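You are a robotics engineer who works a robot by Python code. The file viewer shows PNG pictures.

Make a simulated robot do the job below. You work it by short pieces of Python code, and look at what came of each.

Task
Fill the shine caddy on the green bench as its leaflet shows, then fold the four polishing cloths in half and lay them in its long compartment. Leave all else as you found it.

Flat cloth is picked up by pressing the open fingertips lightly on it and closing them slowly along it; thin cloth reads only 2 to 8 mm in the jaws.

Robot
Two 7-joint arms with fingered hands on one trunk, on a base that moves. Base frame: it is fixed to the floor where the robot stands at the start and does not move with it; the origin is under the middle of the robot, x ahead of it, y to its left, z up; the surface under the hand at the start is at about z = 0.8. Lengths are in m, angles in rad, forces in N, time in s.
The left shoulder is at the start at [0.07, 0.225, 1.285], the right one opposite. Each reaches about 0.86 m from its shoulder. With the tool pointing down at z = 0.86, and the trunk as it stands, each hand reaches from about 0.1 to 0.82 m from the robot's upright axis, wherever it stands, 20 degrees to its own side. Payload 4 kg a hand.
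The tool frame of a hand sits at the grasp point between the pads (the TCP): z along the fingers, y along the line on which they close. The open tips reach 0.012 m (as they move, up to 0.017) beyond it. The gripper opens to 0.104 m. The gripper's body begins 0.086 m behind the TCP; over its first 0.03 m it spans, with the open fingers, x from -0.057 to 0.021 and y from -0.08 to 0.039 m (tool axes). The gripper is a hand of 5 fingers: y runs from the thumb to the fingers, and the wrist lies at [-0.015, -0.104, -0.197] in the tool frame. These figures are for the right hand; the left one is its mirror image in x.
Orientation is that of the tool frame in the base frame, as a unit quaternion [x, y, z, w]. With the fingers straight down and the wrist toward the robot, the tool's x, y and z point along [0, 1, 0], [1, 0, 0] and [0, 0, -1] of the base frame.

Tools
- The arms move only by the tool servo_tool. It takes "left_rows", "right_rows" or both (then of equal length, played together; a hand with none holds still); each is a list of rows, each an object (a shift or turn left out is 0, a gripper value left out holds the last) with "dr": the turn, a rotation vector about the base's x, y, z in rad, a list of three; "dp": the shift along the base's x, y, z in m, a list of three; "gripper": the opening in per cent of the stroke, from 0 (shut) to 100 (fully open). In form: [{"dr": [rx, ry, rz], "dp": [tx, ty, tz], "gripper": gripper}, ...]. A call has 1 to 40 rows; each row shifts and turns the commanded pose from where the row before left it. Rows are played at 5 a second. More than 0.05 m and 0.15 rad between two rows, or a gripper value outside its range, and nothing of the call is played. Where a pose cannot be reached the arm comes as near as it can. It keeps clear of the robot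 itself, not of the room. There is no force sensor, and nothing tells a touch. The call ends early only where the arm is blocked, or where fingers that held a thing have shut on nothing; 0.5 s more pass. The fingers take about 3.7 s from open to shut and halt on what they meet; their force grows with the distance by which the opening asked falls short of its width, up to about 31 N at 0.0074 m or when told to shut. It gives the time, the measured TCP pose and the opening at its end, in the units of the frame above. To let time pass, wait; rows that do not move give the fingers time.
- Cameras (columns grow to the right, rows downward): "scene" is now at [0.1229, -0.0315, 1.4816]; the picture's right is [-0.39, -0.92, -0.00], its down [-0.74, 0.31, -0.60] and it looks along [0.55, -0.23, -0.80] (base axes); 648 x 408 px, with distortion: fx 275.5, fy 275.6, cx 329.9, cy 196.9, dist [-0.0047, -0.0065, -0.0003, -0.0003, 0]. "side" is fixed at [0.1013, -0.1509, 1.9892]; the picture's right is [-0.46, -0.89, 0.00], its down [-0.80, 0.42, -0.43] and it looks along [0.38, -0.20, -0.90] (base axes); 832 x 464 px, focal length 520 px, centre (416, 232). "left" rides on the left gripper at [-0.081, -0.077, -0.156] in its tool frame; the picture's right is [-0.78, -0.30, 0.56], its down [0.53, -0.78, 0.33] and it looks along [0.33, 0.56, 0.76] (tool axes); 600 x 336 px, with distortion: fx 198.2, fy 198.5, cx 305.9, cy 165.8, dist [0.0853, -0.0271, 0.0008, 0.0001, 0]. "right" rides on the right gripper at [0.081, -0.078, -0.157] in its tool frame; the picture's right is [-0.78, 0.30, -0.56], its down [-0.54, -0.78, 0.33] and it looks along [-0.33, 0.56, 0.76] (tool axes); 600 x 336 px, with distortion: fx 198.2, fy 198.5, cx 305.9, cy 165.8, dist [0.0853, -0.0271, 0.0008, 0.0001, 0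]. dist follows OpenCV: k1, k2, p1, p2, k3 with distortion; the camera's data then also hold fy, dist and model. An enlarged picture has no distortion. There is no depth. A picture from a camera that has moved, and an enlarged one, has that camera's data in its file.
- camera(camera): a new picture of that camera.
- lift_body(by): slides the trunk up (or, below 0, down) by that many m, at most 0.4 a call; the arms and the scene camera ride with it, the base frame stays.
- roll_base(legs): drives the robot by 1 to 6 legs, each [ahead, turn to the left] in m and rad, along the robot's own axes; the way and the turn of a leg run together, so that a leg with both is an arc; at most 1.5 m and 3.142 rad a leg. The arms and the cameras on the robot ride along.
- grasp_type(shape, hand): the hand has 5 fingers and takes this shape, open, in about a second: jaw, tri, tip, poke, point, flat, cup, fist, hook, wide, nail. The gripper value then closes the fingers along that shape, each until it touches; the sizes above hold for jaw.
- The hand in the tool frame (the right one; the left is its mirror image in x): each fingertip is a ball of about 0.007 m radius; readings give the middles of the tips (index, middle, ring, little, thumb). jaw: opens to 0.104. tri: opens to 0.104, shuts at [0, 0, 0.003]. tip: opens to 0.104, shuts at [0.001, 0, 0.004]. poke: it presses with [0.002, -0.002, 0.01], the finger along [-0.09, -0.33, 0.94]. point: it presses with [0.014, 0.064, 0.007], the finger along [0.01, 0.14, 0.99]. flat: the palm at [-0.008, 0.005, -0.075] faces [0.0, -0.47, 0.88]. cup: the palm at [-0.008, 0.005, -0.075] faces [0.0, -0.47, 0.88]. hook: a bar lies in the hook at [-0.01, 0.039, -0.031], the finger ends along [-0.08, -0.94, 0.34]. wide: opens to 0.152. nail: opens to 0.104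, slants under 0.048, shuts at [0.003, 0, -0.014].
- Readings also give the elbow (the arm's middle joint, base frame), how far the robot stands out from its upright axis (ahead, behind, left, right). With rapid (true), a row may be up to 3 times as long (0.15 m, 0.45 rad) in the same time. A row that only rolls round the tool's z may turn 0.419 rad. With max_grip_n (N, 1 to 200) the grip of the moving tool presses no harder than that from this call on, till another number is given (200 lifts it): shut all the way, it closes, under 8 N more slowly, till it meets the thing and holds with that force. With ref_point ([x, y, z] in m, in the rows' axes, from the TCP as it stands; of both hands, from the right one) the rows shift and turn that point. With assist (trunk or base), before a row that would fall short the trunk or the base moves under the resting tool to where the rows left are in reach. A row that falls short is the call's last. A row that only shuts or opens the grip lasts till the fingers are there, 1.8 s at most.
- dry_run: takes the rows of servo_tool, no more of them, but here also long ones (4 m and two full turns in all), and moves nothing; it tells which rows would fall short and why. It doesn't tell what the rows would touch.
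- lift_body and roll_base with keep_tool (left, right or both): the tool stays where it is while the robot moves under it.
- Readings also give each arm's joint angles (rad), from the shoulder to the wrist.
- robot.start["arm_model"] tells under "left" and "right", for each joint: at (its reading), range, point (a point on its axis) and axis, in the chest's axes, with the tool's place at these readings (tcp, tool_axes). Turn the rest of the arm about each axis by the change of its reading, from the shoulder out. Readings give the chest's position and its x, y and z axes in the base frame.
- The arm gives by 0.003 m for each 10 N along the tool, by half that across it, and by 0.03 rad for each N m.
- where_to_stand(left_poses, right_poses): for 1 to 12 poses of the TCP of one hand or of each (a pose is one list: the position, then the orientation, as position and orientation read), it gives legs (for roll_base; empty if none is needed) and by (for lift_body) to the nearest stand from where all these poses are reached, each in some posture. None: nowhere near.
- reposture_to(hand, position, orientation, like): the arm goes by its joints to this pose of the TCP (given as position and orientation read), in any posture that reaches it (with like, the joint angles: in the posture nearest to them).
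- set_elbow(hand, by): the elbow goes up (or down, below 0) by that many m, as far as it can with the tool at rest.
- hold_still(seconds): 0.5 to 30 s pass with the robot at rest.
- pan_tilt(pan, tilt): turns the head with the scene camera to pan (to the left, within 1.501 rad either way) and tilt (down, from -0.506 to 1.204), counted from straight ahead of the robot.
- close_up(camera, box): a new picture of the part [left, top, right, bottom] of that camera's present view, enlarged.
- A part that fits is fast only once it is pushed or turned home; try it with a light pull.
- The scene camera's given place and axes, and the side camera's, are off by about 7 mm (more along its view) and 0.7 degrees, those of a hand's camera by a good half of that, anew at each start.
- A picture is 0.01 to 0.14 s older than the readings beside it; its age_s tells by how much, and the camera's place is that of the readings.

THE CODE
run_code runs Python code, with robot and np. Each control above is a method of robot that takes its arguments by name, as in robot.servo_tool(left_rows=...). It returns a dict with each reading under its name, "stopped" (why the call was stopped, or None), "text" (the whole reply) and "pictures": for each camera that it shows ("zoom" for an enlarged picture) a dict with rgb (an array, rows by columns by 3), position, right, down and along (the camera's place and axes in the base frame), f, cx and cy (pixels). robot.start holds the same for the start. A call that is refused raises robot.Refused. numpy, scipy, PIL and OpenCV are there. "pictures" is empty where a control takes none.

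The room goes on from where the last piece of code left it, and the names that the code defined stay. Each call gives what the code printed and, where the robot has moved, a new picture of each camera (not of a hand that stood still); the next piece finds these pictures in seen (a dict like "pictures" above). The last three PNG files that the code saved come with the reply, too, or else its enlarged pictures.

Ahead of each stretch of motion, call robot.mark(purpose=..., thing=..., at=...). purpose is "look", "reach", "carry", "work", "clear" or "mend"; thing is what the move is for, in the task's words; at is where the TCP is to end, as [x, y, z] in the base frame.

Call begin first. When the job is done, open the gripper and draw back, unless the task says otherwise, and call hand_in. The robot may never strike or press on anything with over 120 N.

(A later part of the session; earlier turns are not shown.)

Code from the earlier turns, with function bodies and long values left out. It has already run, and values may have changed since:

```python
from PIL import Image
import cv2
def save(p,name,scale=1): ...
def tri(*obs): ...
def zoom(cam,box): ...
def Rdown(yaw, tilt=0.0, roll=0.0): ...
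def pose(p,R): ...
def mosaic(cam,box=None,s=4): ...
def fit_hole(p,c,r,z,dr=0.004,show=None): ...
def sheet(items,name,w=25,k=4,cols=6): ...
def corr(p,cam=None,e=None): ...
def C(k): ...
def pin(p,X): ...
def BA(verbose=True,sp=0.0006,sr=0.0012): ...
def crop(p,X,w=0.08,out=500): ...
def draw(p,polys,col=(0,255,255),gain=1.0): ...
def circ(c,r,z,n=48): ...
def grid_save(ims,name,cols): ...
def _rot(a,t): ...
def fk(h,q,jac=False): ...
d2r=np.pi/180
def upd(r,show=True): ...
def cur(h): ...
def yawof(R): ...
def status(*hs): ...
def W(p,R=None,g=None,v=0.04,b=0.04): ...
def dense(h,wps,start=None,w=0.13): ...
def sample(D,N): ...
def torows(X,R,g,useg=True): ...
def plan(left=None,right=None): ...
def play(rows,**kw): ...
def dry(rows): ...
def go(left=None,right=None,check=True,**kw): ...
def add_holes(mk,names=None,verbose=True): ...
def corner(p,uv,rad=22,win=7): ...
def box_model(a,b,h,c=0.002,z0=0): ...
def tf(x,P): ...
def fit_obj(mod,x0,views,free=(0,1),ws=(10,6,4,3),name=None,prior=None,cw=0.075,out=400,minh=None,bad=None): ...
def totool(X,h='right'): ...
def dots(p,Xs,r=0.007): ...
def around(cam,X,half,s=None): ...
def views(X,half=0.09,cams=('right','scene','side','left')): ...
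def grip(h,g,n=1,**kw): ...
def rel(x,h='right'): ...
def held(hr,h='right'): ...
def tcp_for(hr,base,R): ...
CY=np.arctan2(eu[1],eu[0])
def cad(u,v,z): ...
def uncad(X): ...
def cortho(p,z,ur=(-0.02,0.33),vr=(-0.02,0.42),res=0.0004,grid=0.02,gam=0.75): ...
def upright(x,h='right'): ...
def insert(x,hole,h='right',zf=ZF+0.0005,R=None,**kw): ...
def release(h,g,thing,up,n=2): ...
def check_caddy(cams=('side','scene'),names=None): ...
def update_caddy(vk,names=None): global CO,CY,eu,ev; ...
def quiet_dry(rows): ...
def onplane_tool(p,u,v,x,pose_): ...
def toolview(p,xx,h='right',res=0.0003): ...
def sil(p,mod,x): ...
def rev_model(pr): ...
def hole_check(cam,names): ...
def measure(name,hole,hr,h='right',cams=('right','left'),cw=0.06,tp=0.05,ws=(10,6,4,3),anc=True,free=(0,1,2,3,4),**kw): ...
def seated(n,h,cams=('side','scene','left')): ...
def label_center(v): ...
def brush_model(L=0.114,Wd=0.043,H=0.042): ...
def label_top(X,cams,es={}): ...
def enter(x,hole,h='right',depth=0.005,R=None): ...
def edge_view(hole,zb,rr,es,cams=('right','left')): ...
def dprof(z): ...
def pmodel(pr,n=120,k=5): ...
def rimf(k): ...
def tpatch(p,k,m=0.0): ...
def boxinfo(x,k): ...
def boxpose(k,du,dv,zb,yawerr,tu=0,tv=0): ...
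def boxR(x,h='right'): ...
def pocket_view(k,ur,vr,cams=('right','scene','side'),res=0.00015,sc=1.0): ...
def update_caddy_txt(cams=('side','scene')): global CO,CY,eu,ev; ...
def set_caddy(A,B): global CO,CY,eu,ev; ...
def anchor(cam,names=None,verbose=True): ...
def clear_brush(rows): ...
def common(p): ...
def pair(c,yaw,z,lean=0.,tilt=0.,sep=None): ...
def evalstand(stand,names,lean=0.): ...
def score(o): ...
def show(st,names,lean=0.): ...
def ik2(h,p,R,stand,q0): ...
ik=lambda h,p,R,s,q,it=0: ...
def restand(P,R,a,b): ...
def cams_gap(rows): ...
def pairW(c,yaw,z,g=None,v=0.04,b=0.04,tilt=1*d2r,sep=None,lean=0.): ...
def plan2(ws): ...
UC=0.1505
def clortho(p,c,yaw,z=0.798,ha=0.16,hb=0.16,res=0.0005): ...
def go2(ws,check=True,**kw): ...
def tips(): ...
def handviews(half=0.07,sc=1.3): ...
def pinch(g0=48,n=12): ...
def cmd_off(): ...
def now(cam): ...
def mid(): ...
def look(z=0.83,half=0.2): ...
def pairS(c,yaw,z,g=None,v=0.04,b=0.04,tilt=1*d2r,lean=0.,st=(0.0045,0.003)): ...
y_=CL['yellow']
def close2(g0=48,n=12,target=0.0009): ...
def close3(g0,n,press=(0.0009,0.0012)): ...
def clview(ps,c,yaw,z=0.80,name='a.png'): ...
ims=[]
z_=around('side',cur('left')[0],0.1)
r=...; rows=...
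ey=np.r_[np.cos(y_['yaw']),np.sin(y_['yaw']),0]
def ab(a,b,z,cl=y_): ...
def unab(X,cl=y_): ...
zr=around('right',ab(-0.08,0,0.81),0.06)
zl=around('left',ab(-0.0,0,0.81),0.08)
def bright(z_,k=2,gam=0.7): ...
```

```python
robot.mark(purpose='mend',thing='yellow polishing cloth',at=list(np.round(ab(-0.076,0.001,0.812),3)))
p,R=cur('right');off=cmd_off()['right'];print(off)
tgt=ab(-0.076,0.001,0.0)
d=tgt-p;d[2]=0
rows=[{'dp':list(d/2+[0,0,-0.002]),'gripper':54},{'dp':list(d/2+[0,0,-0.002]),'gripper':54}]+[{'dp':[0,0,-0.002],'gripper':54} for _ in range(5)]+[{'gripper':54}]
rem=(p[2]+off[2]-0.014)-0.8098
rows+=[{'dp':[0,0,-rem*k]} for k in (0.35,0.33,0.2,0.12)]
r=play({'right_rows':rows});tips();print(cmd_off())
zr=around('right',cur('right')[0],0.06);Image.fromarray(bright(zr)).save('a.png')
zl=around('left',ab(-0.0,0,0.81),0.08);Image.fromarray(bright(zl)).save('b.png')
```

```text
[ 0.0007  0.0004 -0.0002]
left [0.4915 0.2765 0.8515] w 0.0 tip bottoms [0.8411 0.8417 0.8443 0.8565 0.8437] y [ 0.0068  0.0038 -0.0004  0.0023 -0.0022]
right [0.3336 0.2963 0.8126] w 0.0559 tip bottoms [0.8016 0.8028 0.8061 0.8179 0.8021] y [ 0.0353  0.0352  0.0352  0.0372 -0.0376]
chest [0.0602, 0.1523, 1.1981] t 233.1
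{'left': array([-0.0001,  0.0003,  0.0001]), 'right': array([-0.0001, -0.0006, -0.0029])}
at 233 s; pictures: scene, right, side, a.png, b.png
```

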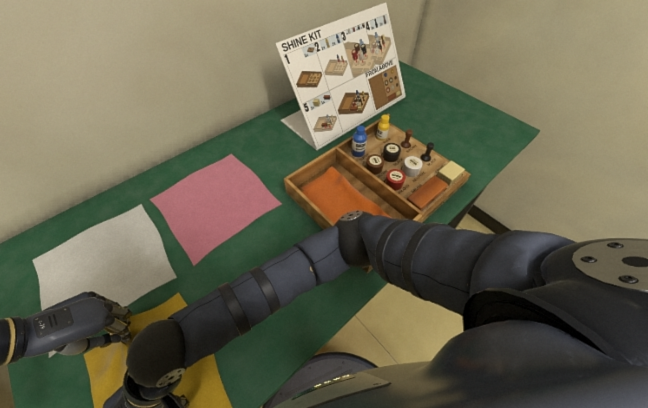

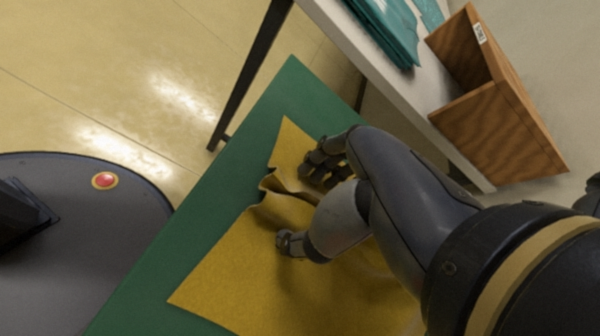

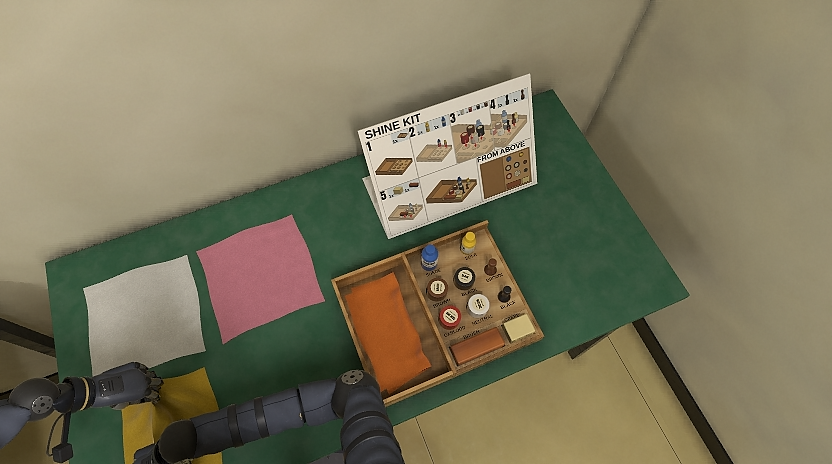

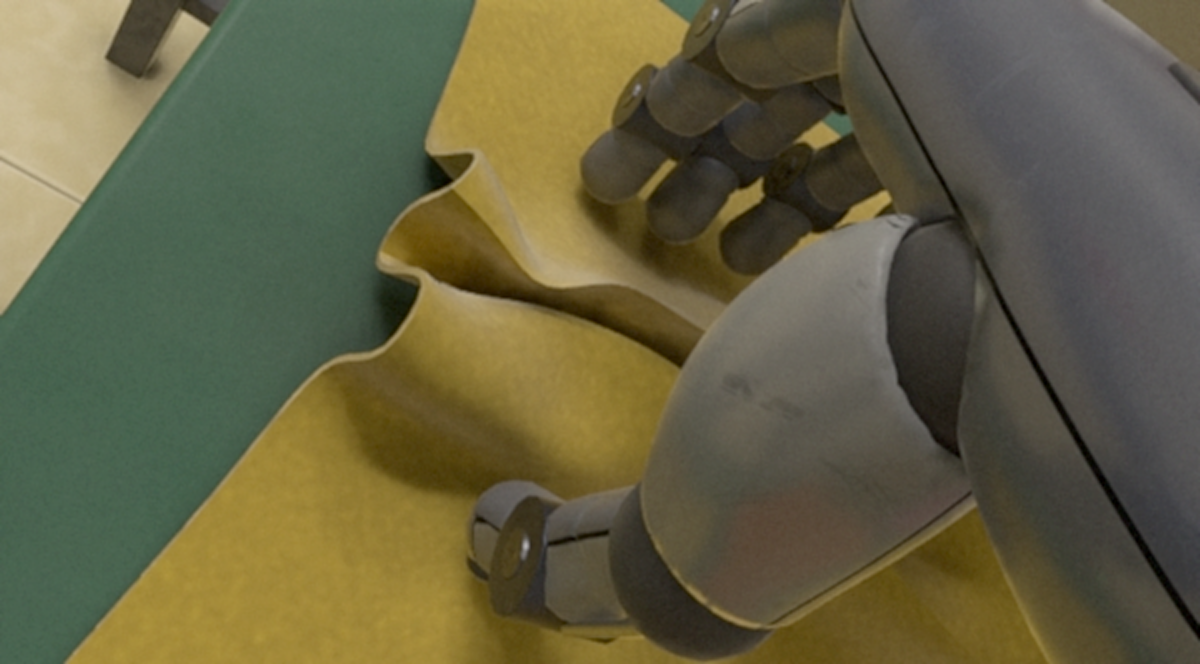

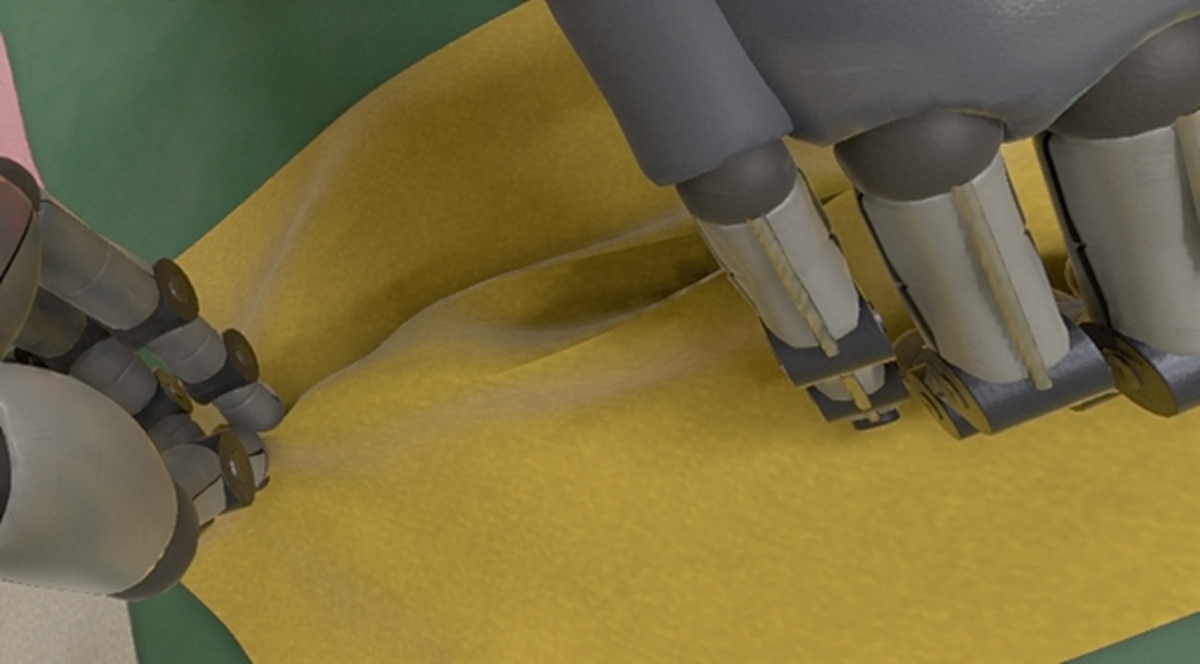

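```python
rows=[{'dp':[0,0,0.0009],'gripper':54}]+[{'dp':[0,0,0.00011],'gripper':0} for _ in range(10)]+[{'gripper':0}]
r=play({'right_rows':rows});tips();print(cmd_off())
zr=around('right',cur('right')[0],0.06);Image.fromarray(bright(zr)).save('a.png')
zl=around('left',ab(-0.0,0,0.81),0.08);Image.fromarray(bright(zl)).save('b.png')
clview([now('side'),now('left'),now('right')],y_['c'],y_['yaw'],0.799,'c.png')
```

```text
left [0.4915 0.2764 0.8515] w 0.0 tip bottoms [0.8411 0.8417 0.8443 0.8565 0.8437] y [ 0.0068  0.0038 -0.0004  0.0023 -0.0022]
right [0.3339 0.2964 0.8135] w 0.0 tip bottoms [0.8023 0.802  0.806  0.8191 0.8041] y [ 0.0027 -0.0012  0.0005  0.0031 -0.0114]
chest [0.0603, 0.1522, 1.198] t 237.8
{'left': array([-0.0001,  0.0004,  0.0001]), 'right': array([-0.0001, -0.0012, -0.0015])}
at 238 s; pictures: scene, right, side, a.png, b.png, c.png
```

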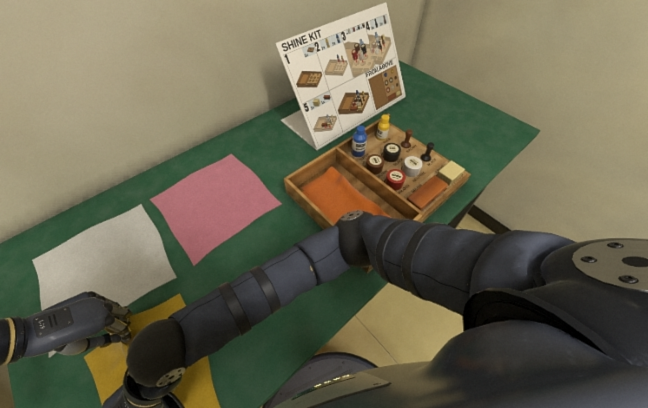

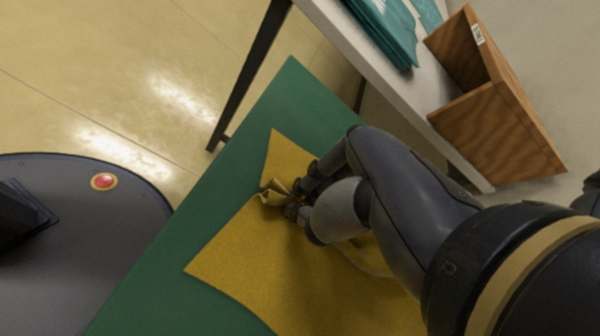

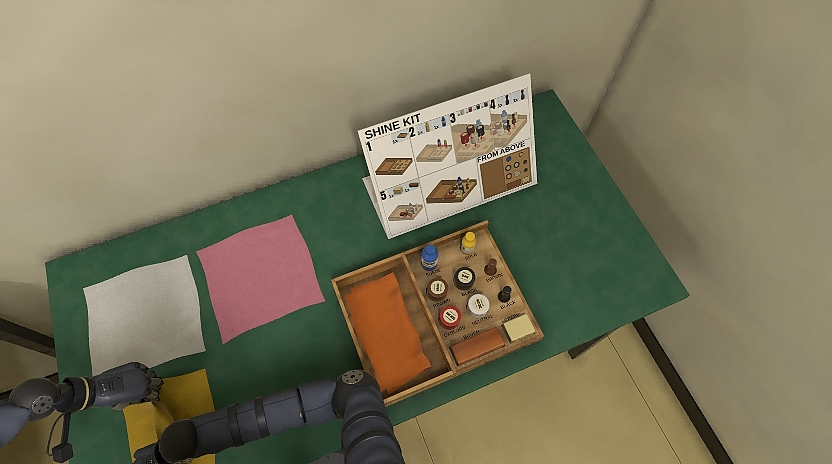

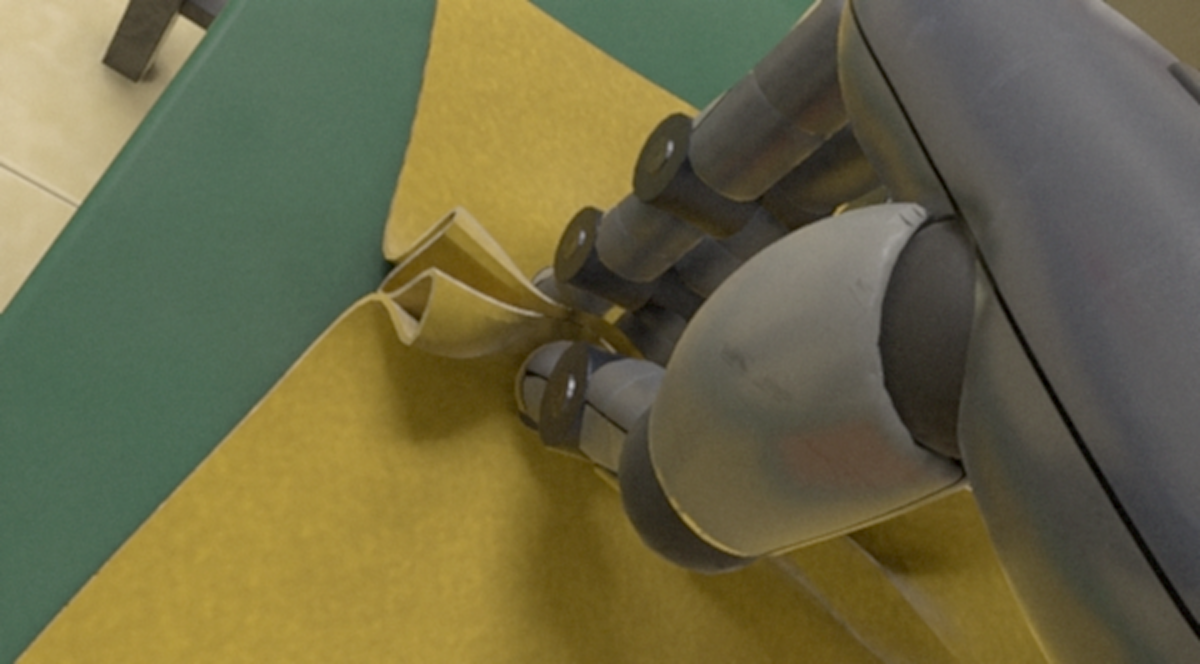

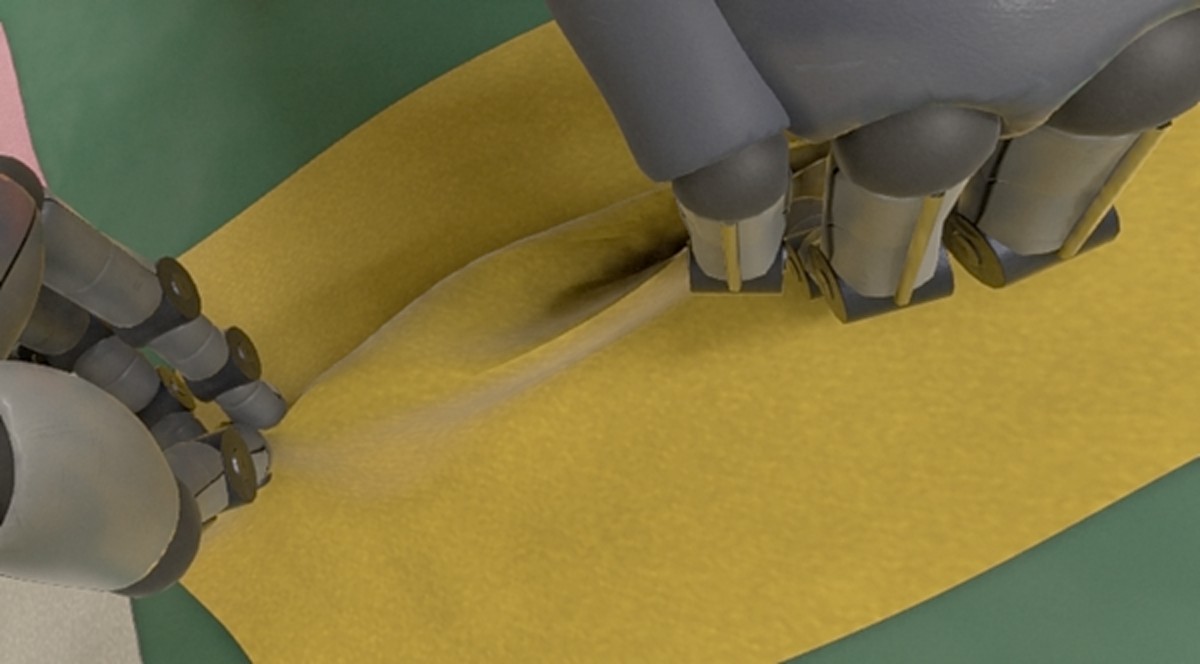

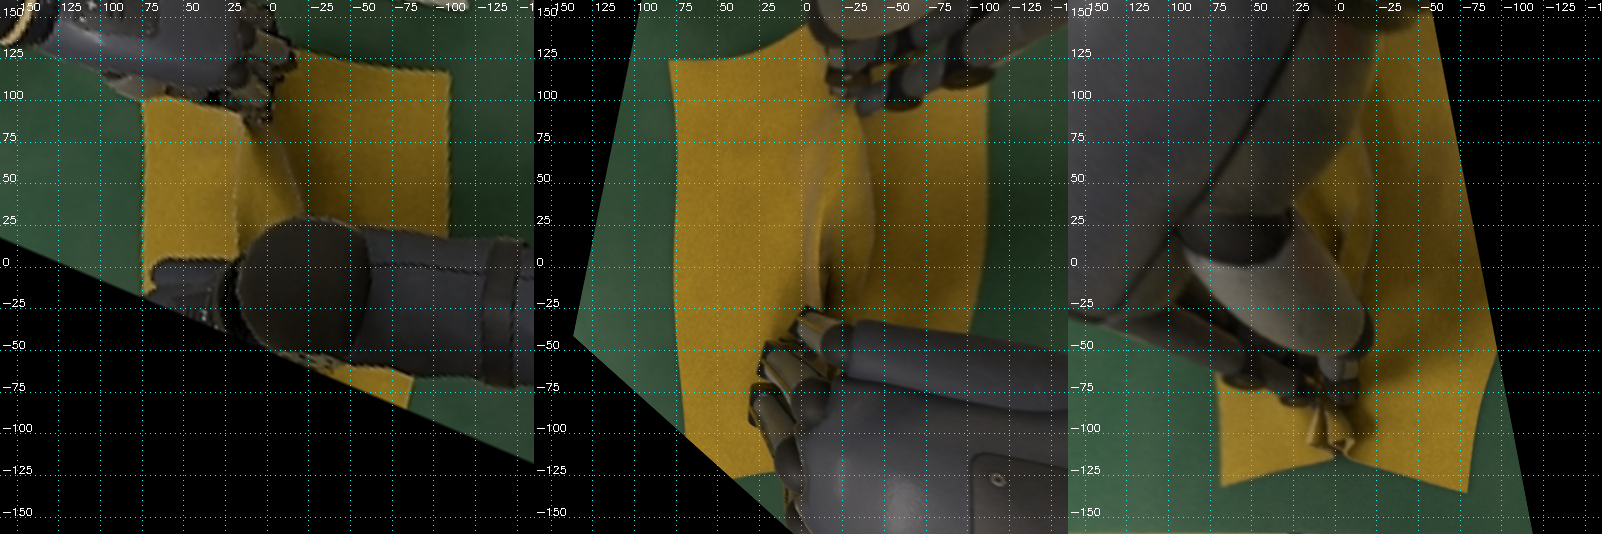

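```python
robot.mark(purpose='work',thing='yellow polishing cloth',at=[0.334,0.296,0.905])
rows=[{'dp':[0,0,d]} for d in (0.005,0.01,0.012,0.008)]
r=play({'left_rows':rows,'right_rows':rows});tips()
handviews(0.14)
```

```text
left [0.4915 0.2774 0.8865] w 0.0 tip bottoms [0.8761 0.8767 0.8793 0.8915 0.8787] y [ 0.0068  0.0038 -0.0004  0.0023 -0.0022]
right [0.3341 0.2958 0.8467] w 0.0 tip bottoms [0.8355 0.8352 0.8392 0.8523 0.8377] y [ 0.0027 -0.0012  0.0005  0.0031 -0.0107]
chest [0.0605, 0.1526, 1.198] t 239.0
at 239 s; pictures: scene, right, left, side, a.png
```

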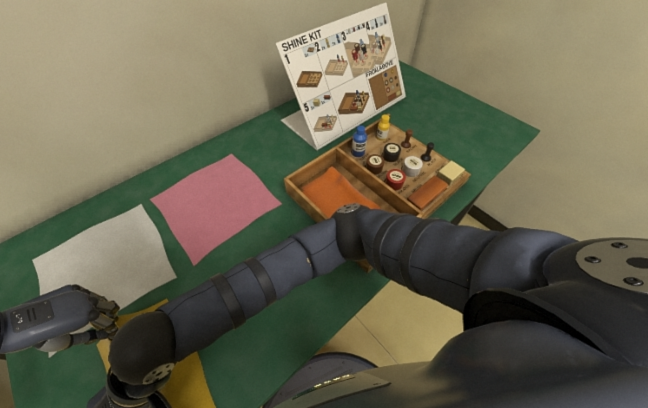

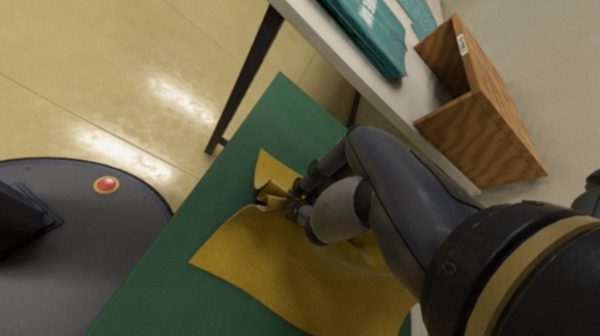

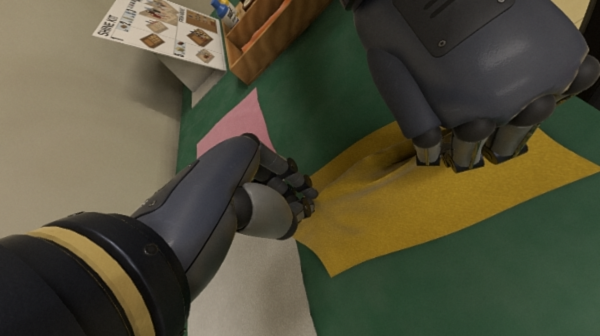

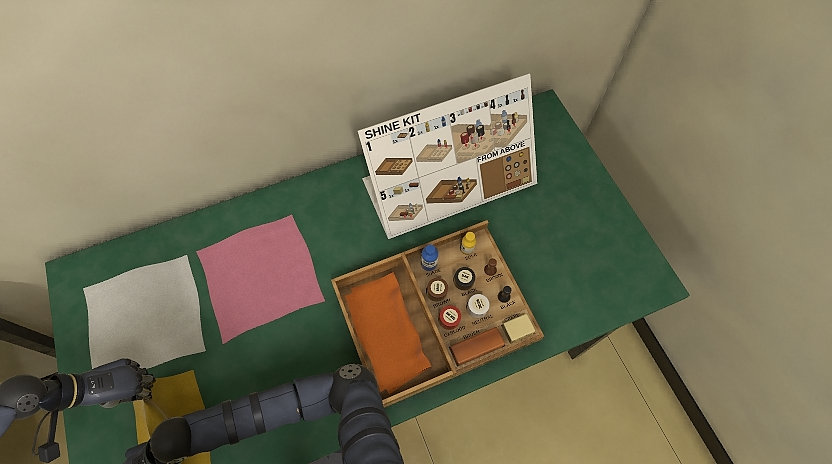

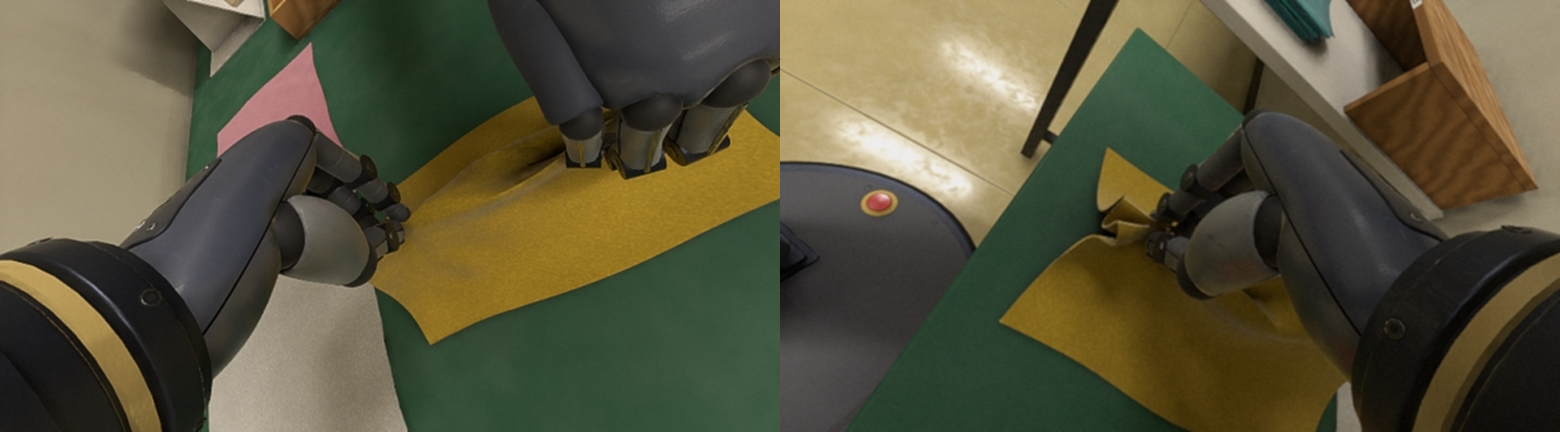

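```python
def pairC(u,l,r_,g=None,v=0.04,b=0.04,tilt=1*d2r,sep=0.08):
    (_,Rl),(_,Rr)=pair(np.zeros(3),CY,0,0.,tilt)
    return W(cad(u+sep,l[0],l[1]),Rl,g,v,b),W(cad(u-sep,r_[0],r_[1]),Rr,g,v,b)
def pairHere(zl,zr,dy=0.,v=0.03,b=0.03):
    (pl_,Rl),(pr_,Rr)=cur('left'),cur('right')
    return W([pl_[0],pl_[1]+dy,zl],Rl,None,v,b),W([pr_[0],pr_[1]+dy,zr],Rr,None,v,b)
U2=0.151;S2=0.079
ws=[pairHere(0.945,0.907,v=0.025,b=0.02),pairC(U2,(0.56,0.945),(0.56,0.908),v=0.045,sep=S2),pairC(U2,(0.455,0.935),(0.46,0.901),v=0.04,sep=S2),pairC(U2,(0.366,0.912),(0.385,0.885),v=0.03,sep=S2),pairC(U2,(0.308,0.876),(0.338,0.862),v=0.02,sep=S2)]
rows=plan2(ws);print(len(rows['left_rows']));t=dry(rows);print(t)
if t.startswith('every row'):
    robot.mark(purpose='carry',thing='yellow polishing cloth',at=list(np.round(cad(U2-S2,0.3,0.834),3)))
    r=play(rows);tips();look()
```

```text
20
every row is in reach
left fingertips at the last pose, as now bent (base frame): [[0.472, -0.255, 0.872], [0.492, -0.254, 0.874], [0.508, -0.251, 0.876], [0.523, -0.254, 0.888], [0.481, -0.247, 0.876]]
right fingertips at the last pose, as now bent (base frame): [[0.318, -0.204, 0.858], [0.335, -0.208, 0.858], [0.352, -0.209, 0.862], [0.366, -0.208, 0.874], [0.322, -0.217, 0.86]]
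left [ 0.4801 -0.2488  0.8756] w 0.0 tip bottoms [0.8652 0.8659 0.8684 0.8807 0.8678] y [ 0.0068  0.0038 -0.0004  0.0023 -0.0022]
right [ 0.3237 -0.2067  0.8621] w 0.0 tip bottoms [0.851  0.8505 0.8544 0.8674 0.8531] y [ 0.0027 -0.0012  0.0005  0.0031 -0.0107]
chest [0.0604, 0.1522, 1.1985] t 243.5
at 243 s; pictures: scene, right, left, side, a.png, b.png, c.png
```

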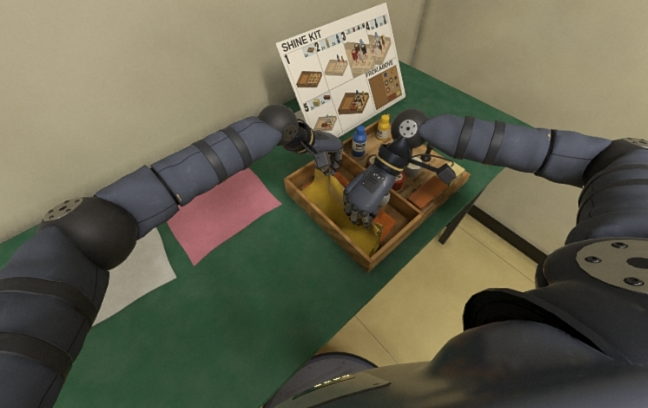

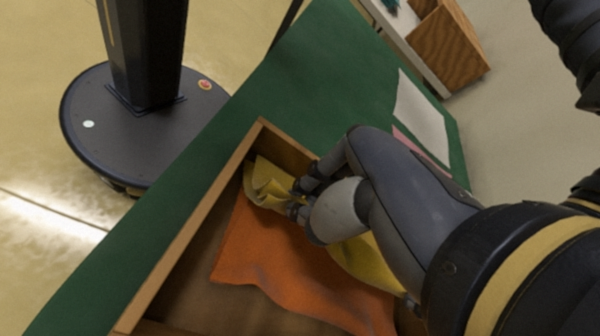

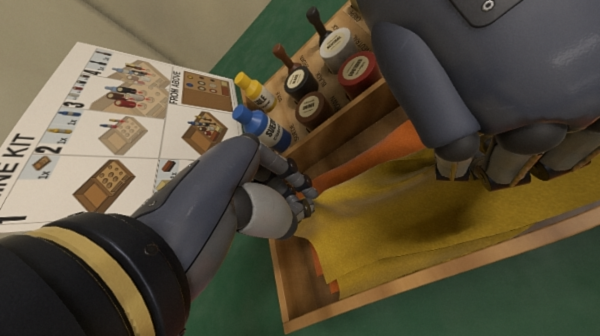

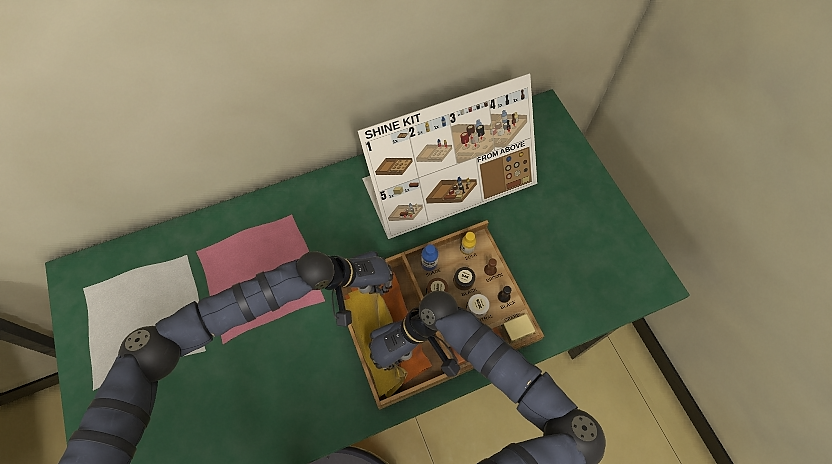

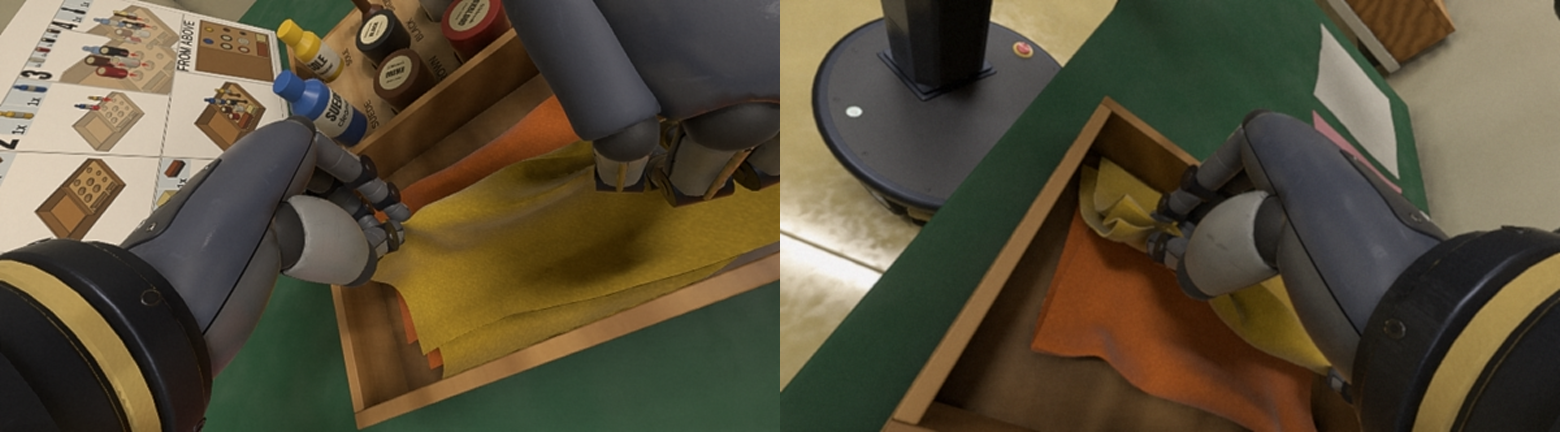

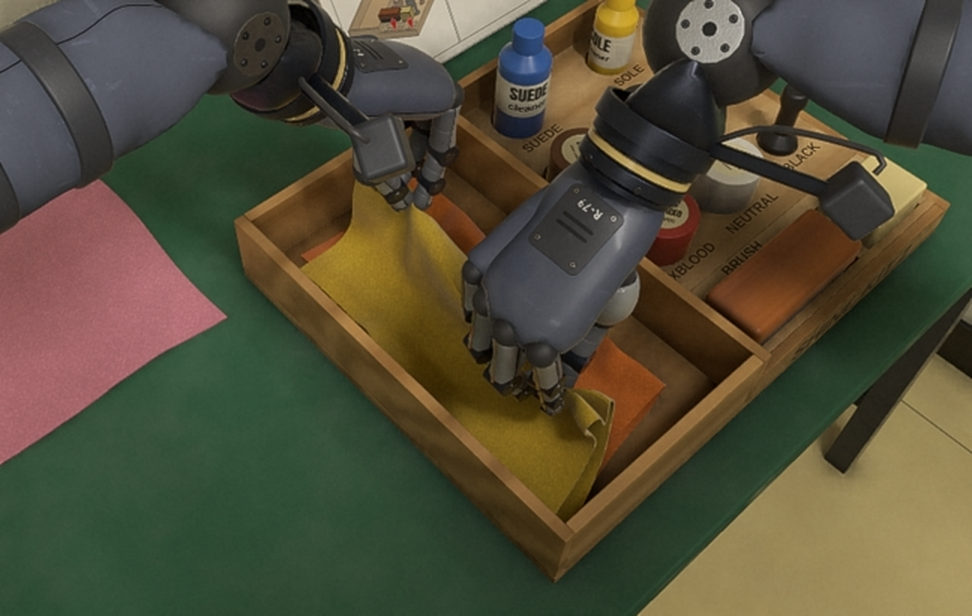

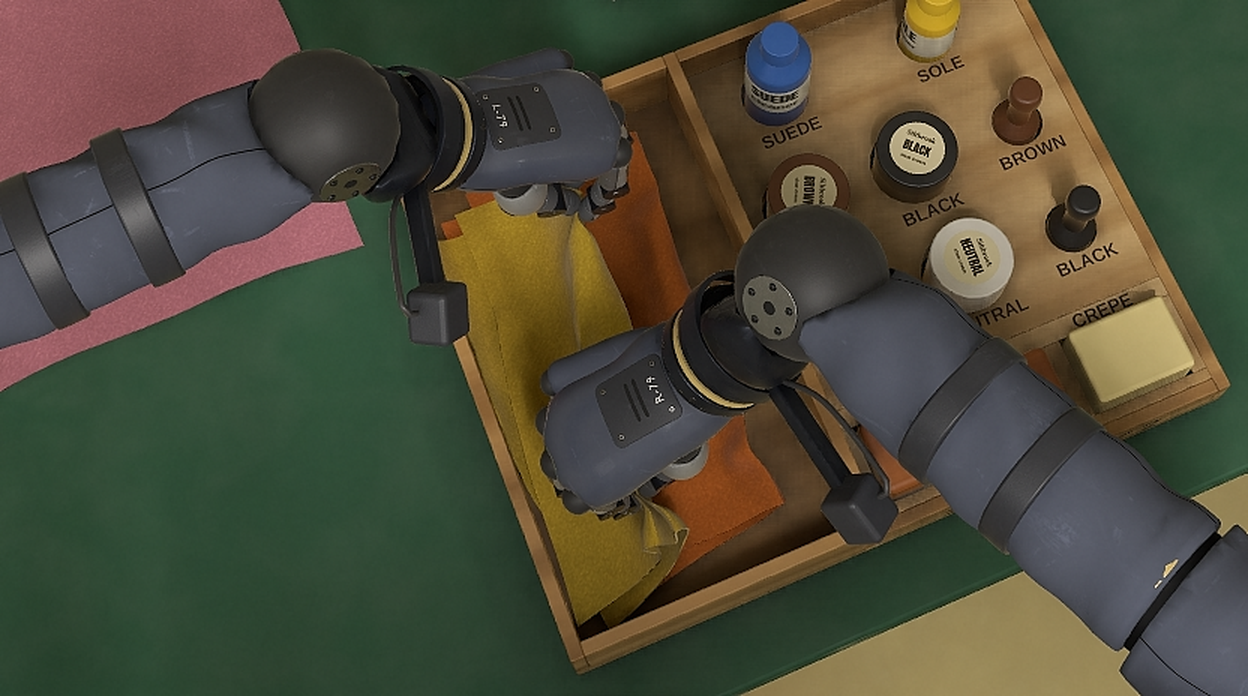

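```python
U2=0.156
ws=[pairC(U2,(0.288,0.85),(0.317,0.845),v=0.015,sep=S2),pairC(U2,(0.274,0.834),(0.297,0.834),v=0.012,sep=S2)]
r=go2(ws);tips()
zd=around('side',cad(UC,0.31,0.83),0.2);pl=now('left');pr=now('right')
ims=[cortho(p,0.815,ur=(-0.02,0.32),vr=(0.2,0.42),res=0.0004) for p in (zd,pl,pr)]
Image.fromarray(np.hstack(ims)).save('a.png')
zr=around('right',cur('right')[0],0.07);Image.fromarray(bright(zr)).save('b.png')
z_=around('scene',cad(UC,0.31,0.83),0.2);save(z_,'c.png',1.5)
```

```text
left [ 0.4813 -0.2824  0.8342] w 0.0 tip bottoms [0.8238 0.8245 0.827  0.8393 0.8264] y [ 0.0068  0.0038 -0.0004  0.0023 -0.0022]
right [ 0.3268 -0.2478  0.8332] w 0.0 tip bottoms [0.822  0.8218 0.8258 0.839  0.8242] y [ 0.0027 -0.0012  0.0005  0.0031 -0.0107]
chest [0.0604, 0.1521, 1.1985] t 244.9
at 245 s; pictures: scene, right, left, side, a.png, b.png, c.png
```

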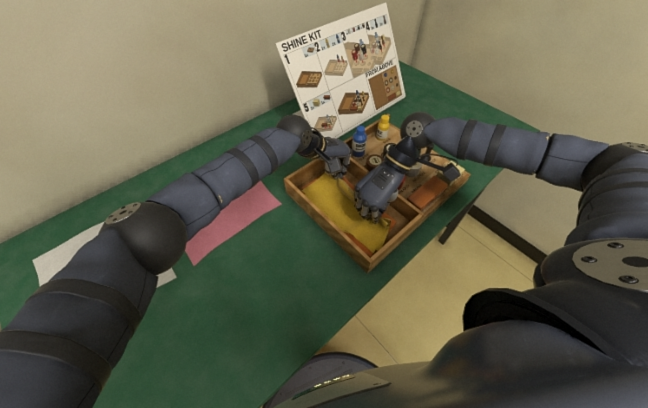

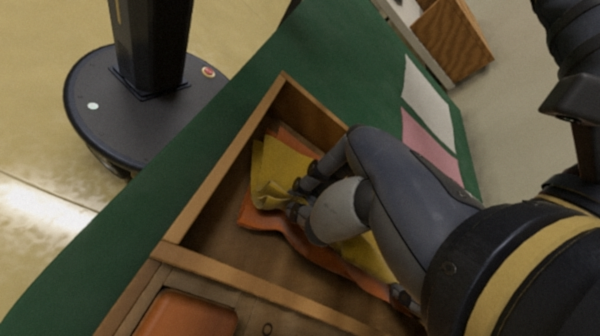

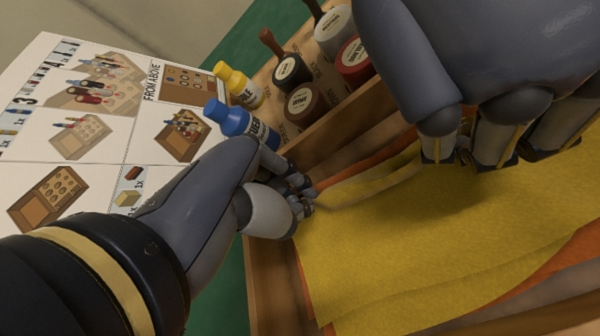

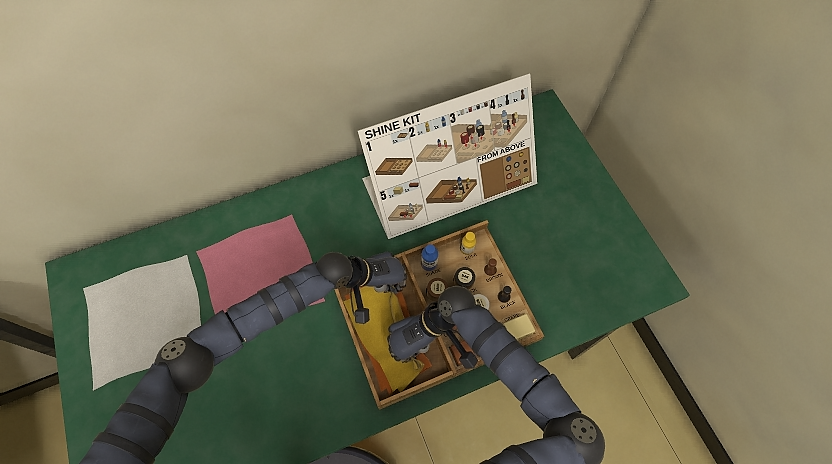

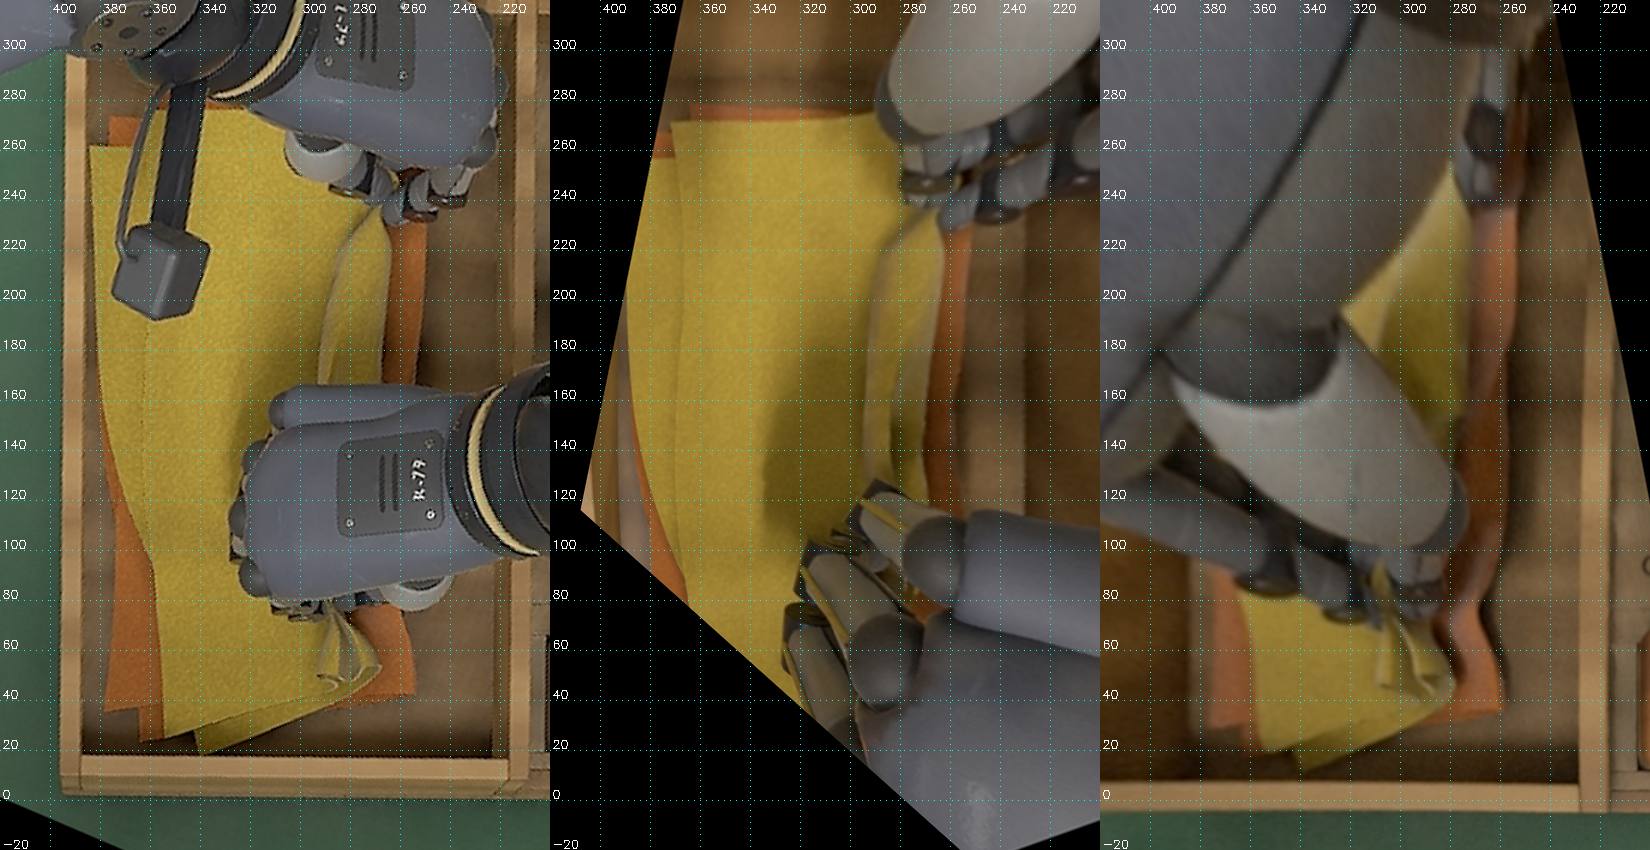

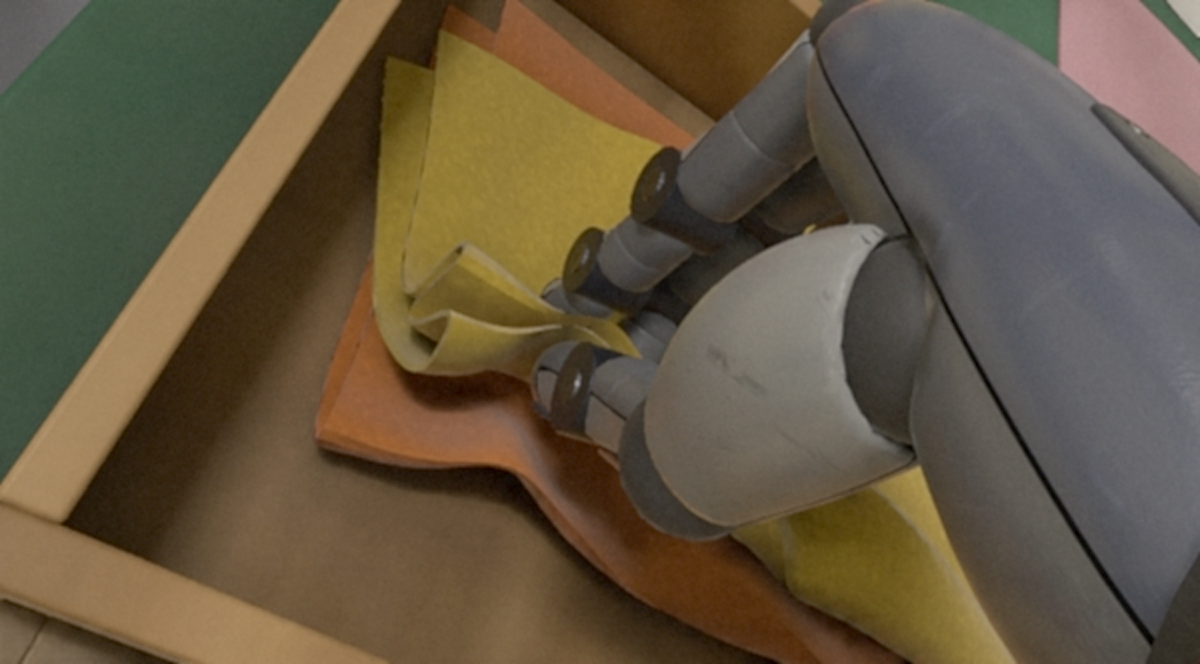

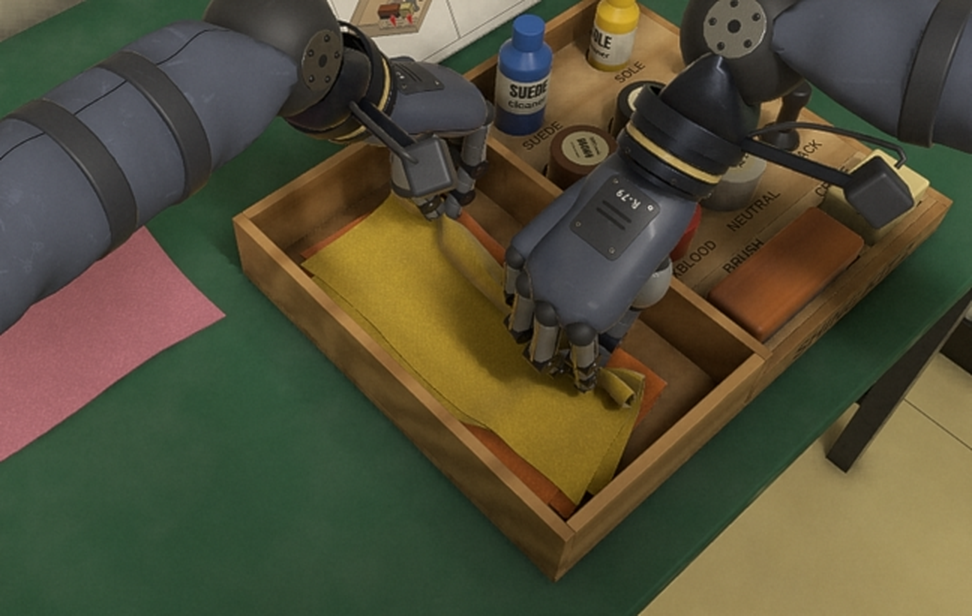

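```python
robot.mark(purpose='clear',thing='yellow polishing cloth',at=list(np.round(cad(U2-S2,0.29,0.895),3)))
r=play({'left_rows':[{'gripper':15}],'right_rows':[{'gripper':30}]});tips()
zr=around('right',cur('right')[0],0.07);Image.fromarray(bright(zr)).save('b.png')
zd=around('side',cad(UC,0.31,0.83),0.2);pl=now('left');pr=now('right')
ims=[cortho(p,0.815,ur=(-0.02,0.32),vr=(0.2,0.42),res=0.0004) for p in (zd,pl,pr)]
Image.fromarray(np.hstack(ims)).save('a.png')
z_=around('scene',cad(0.08,0.30,0.83),0.11);save(z_,'c.png',1.5)
```

```text
left [ 0.4817 -0.2827  0.8339] w 0.0158 tip bottoms [0.8229 0.8235 0.8274 0.8391 0.8236] y [ 0.0152  0.015   0.0151  0.0166 -0.0163]
right [ 0.3266 -0.2475  0.8335] w 0.0305 tip bottoms [0.8225 0.8221 0.8274 0.8397 0.8239] y [ 0.0228  0.0234  0.0227  0.025  -0.0238]
chest [0.0604, 0.152, 1.1985] t 246.0
at 246 s; pictures: scene, right, left, side, b.png, a.png, c.png
```

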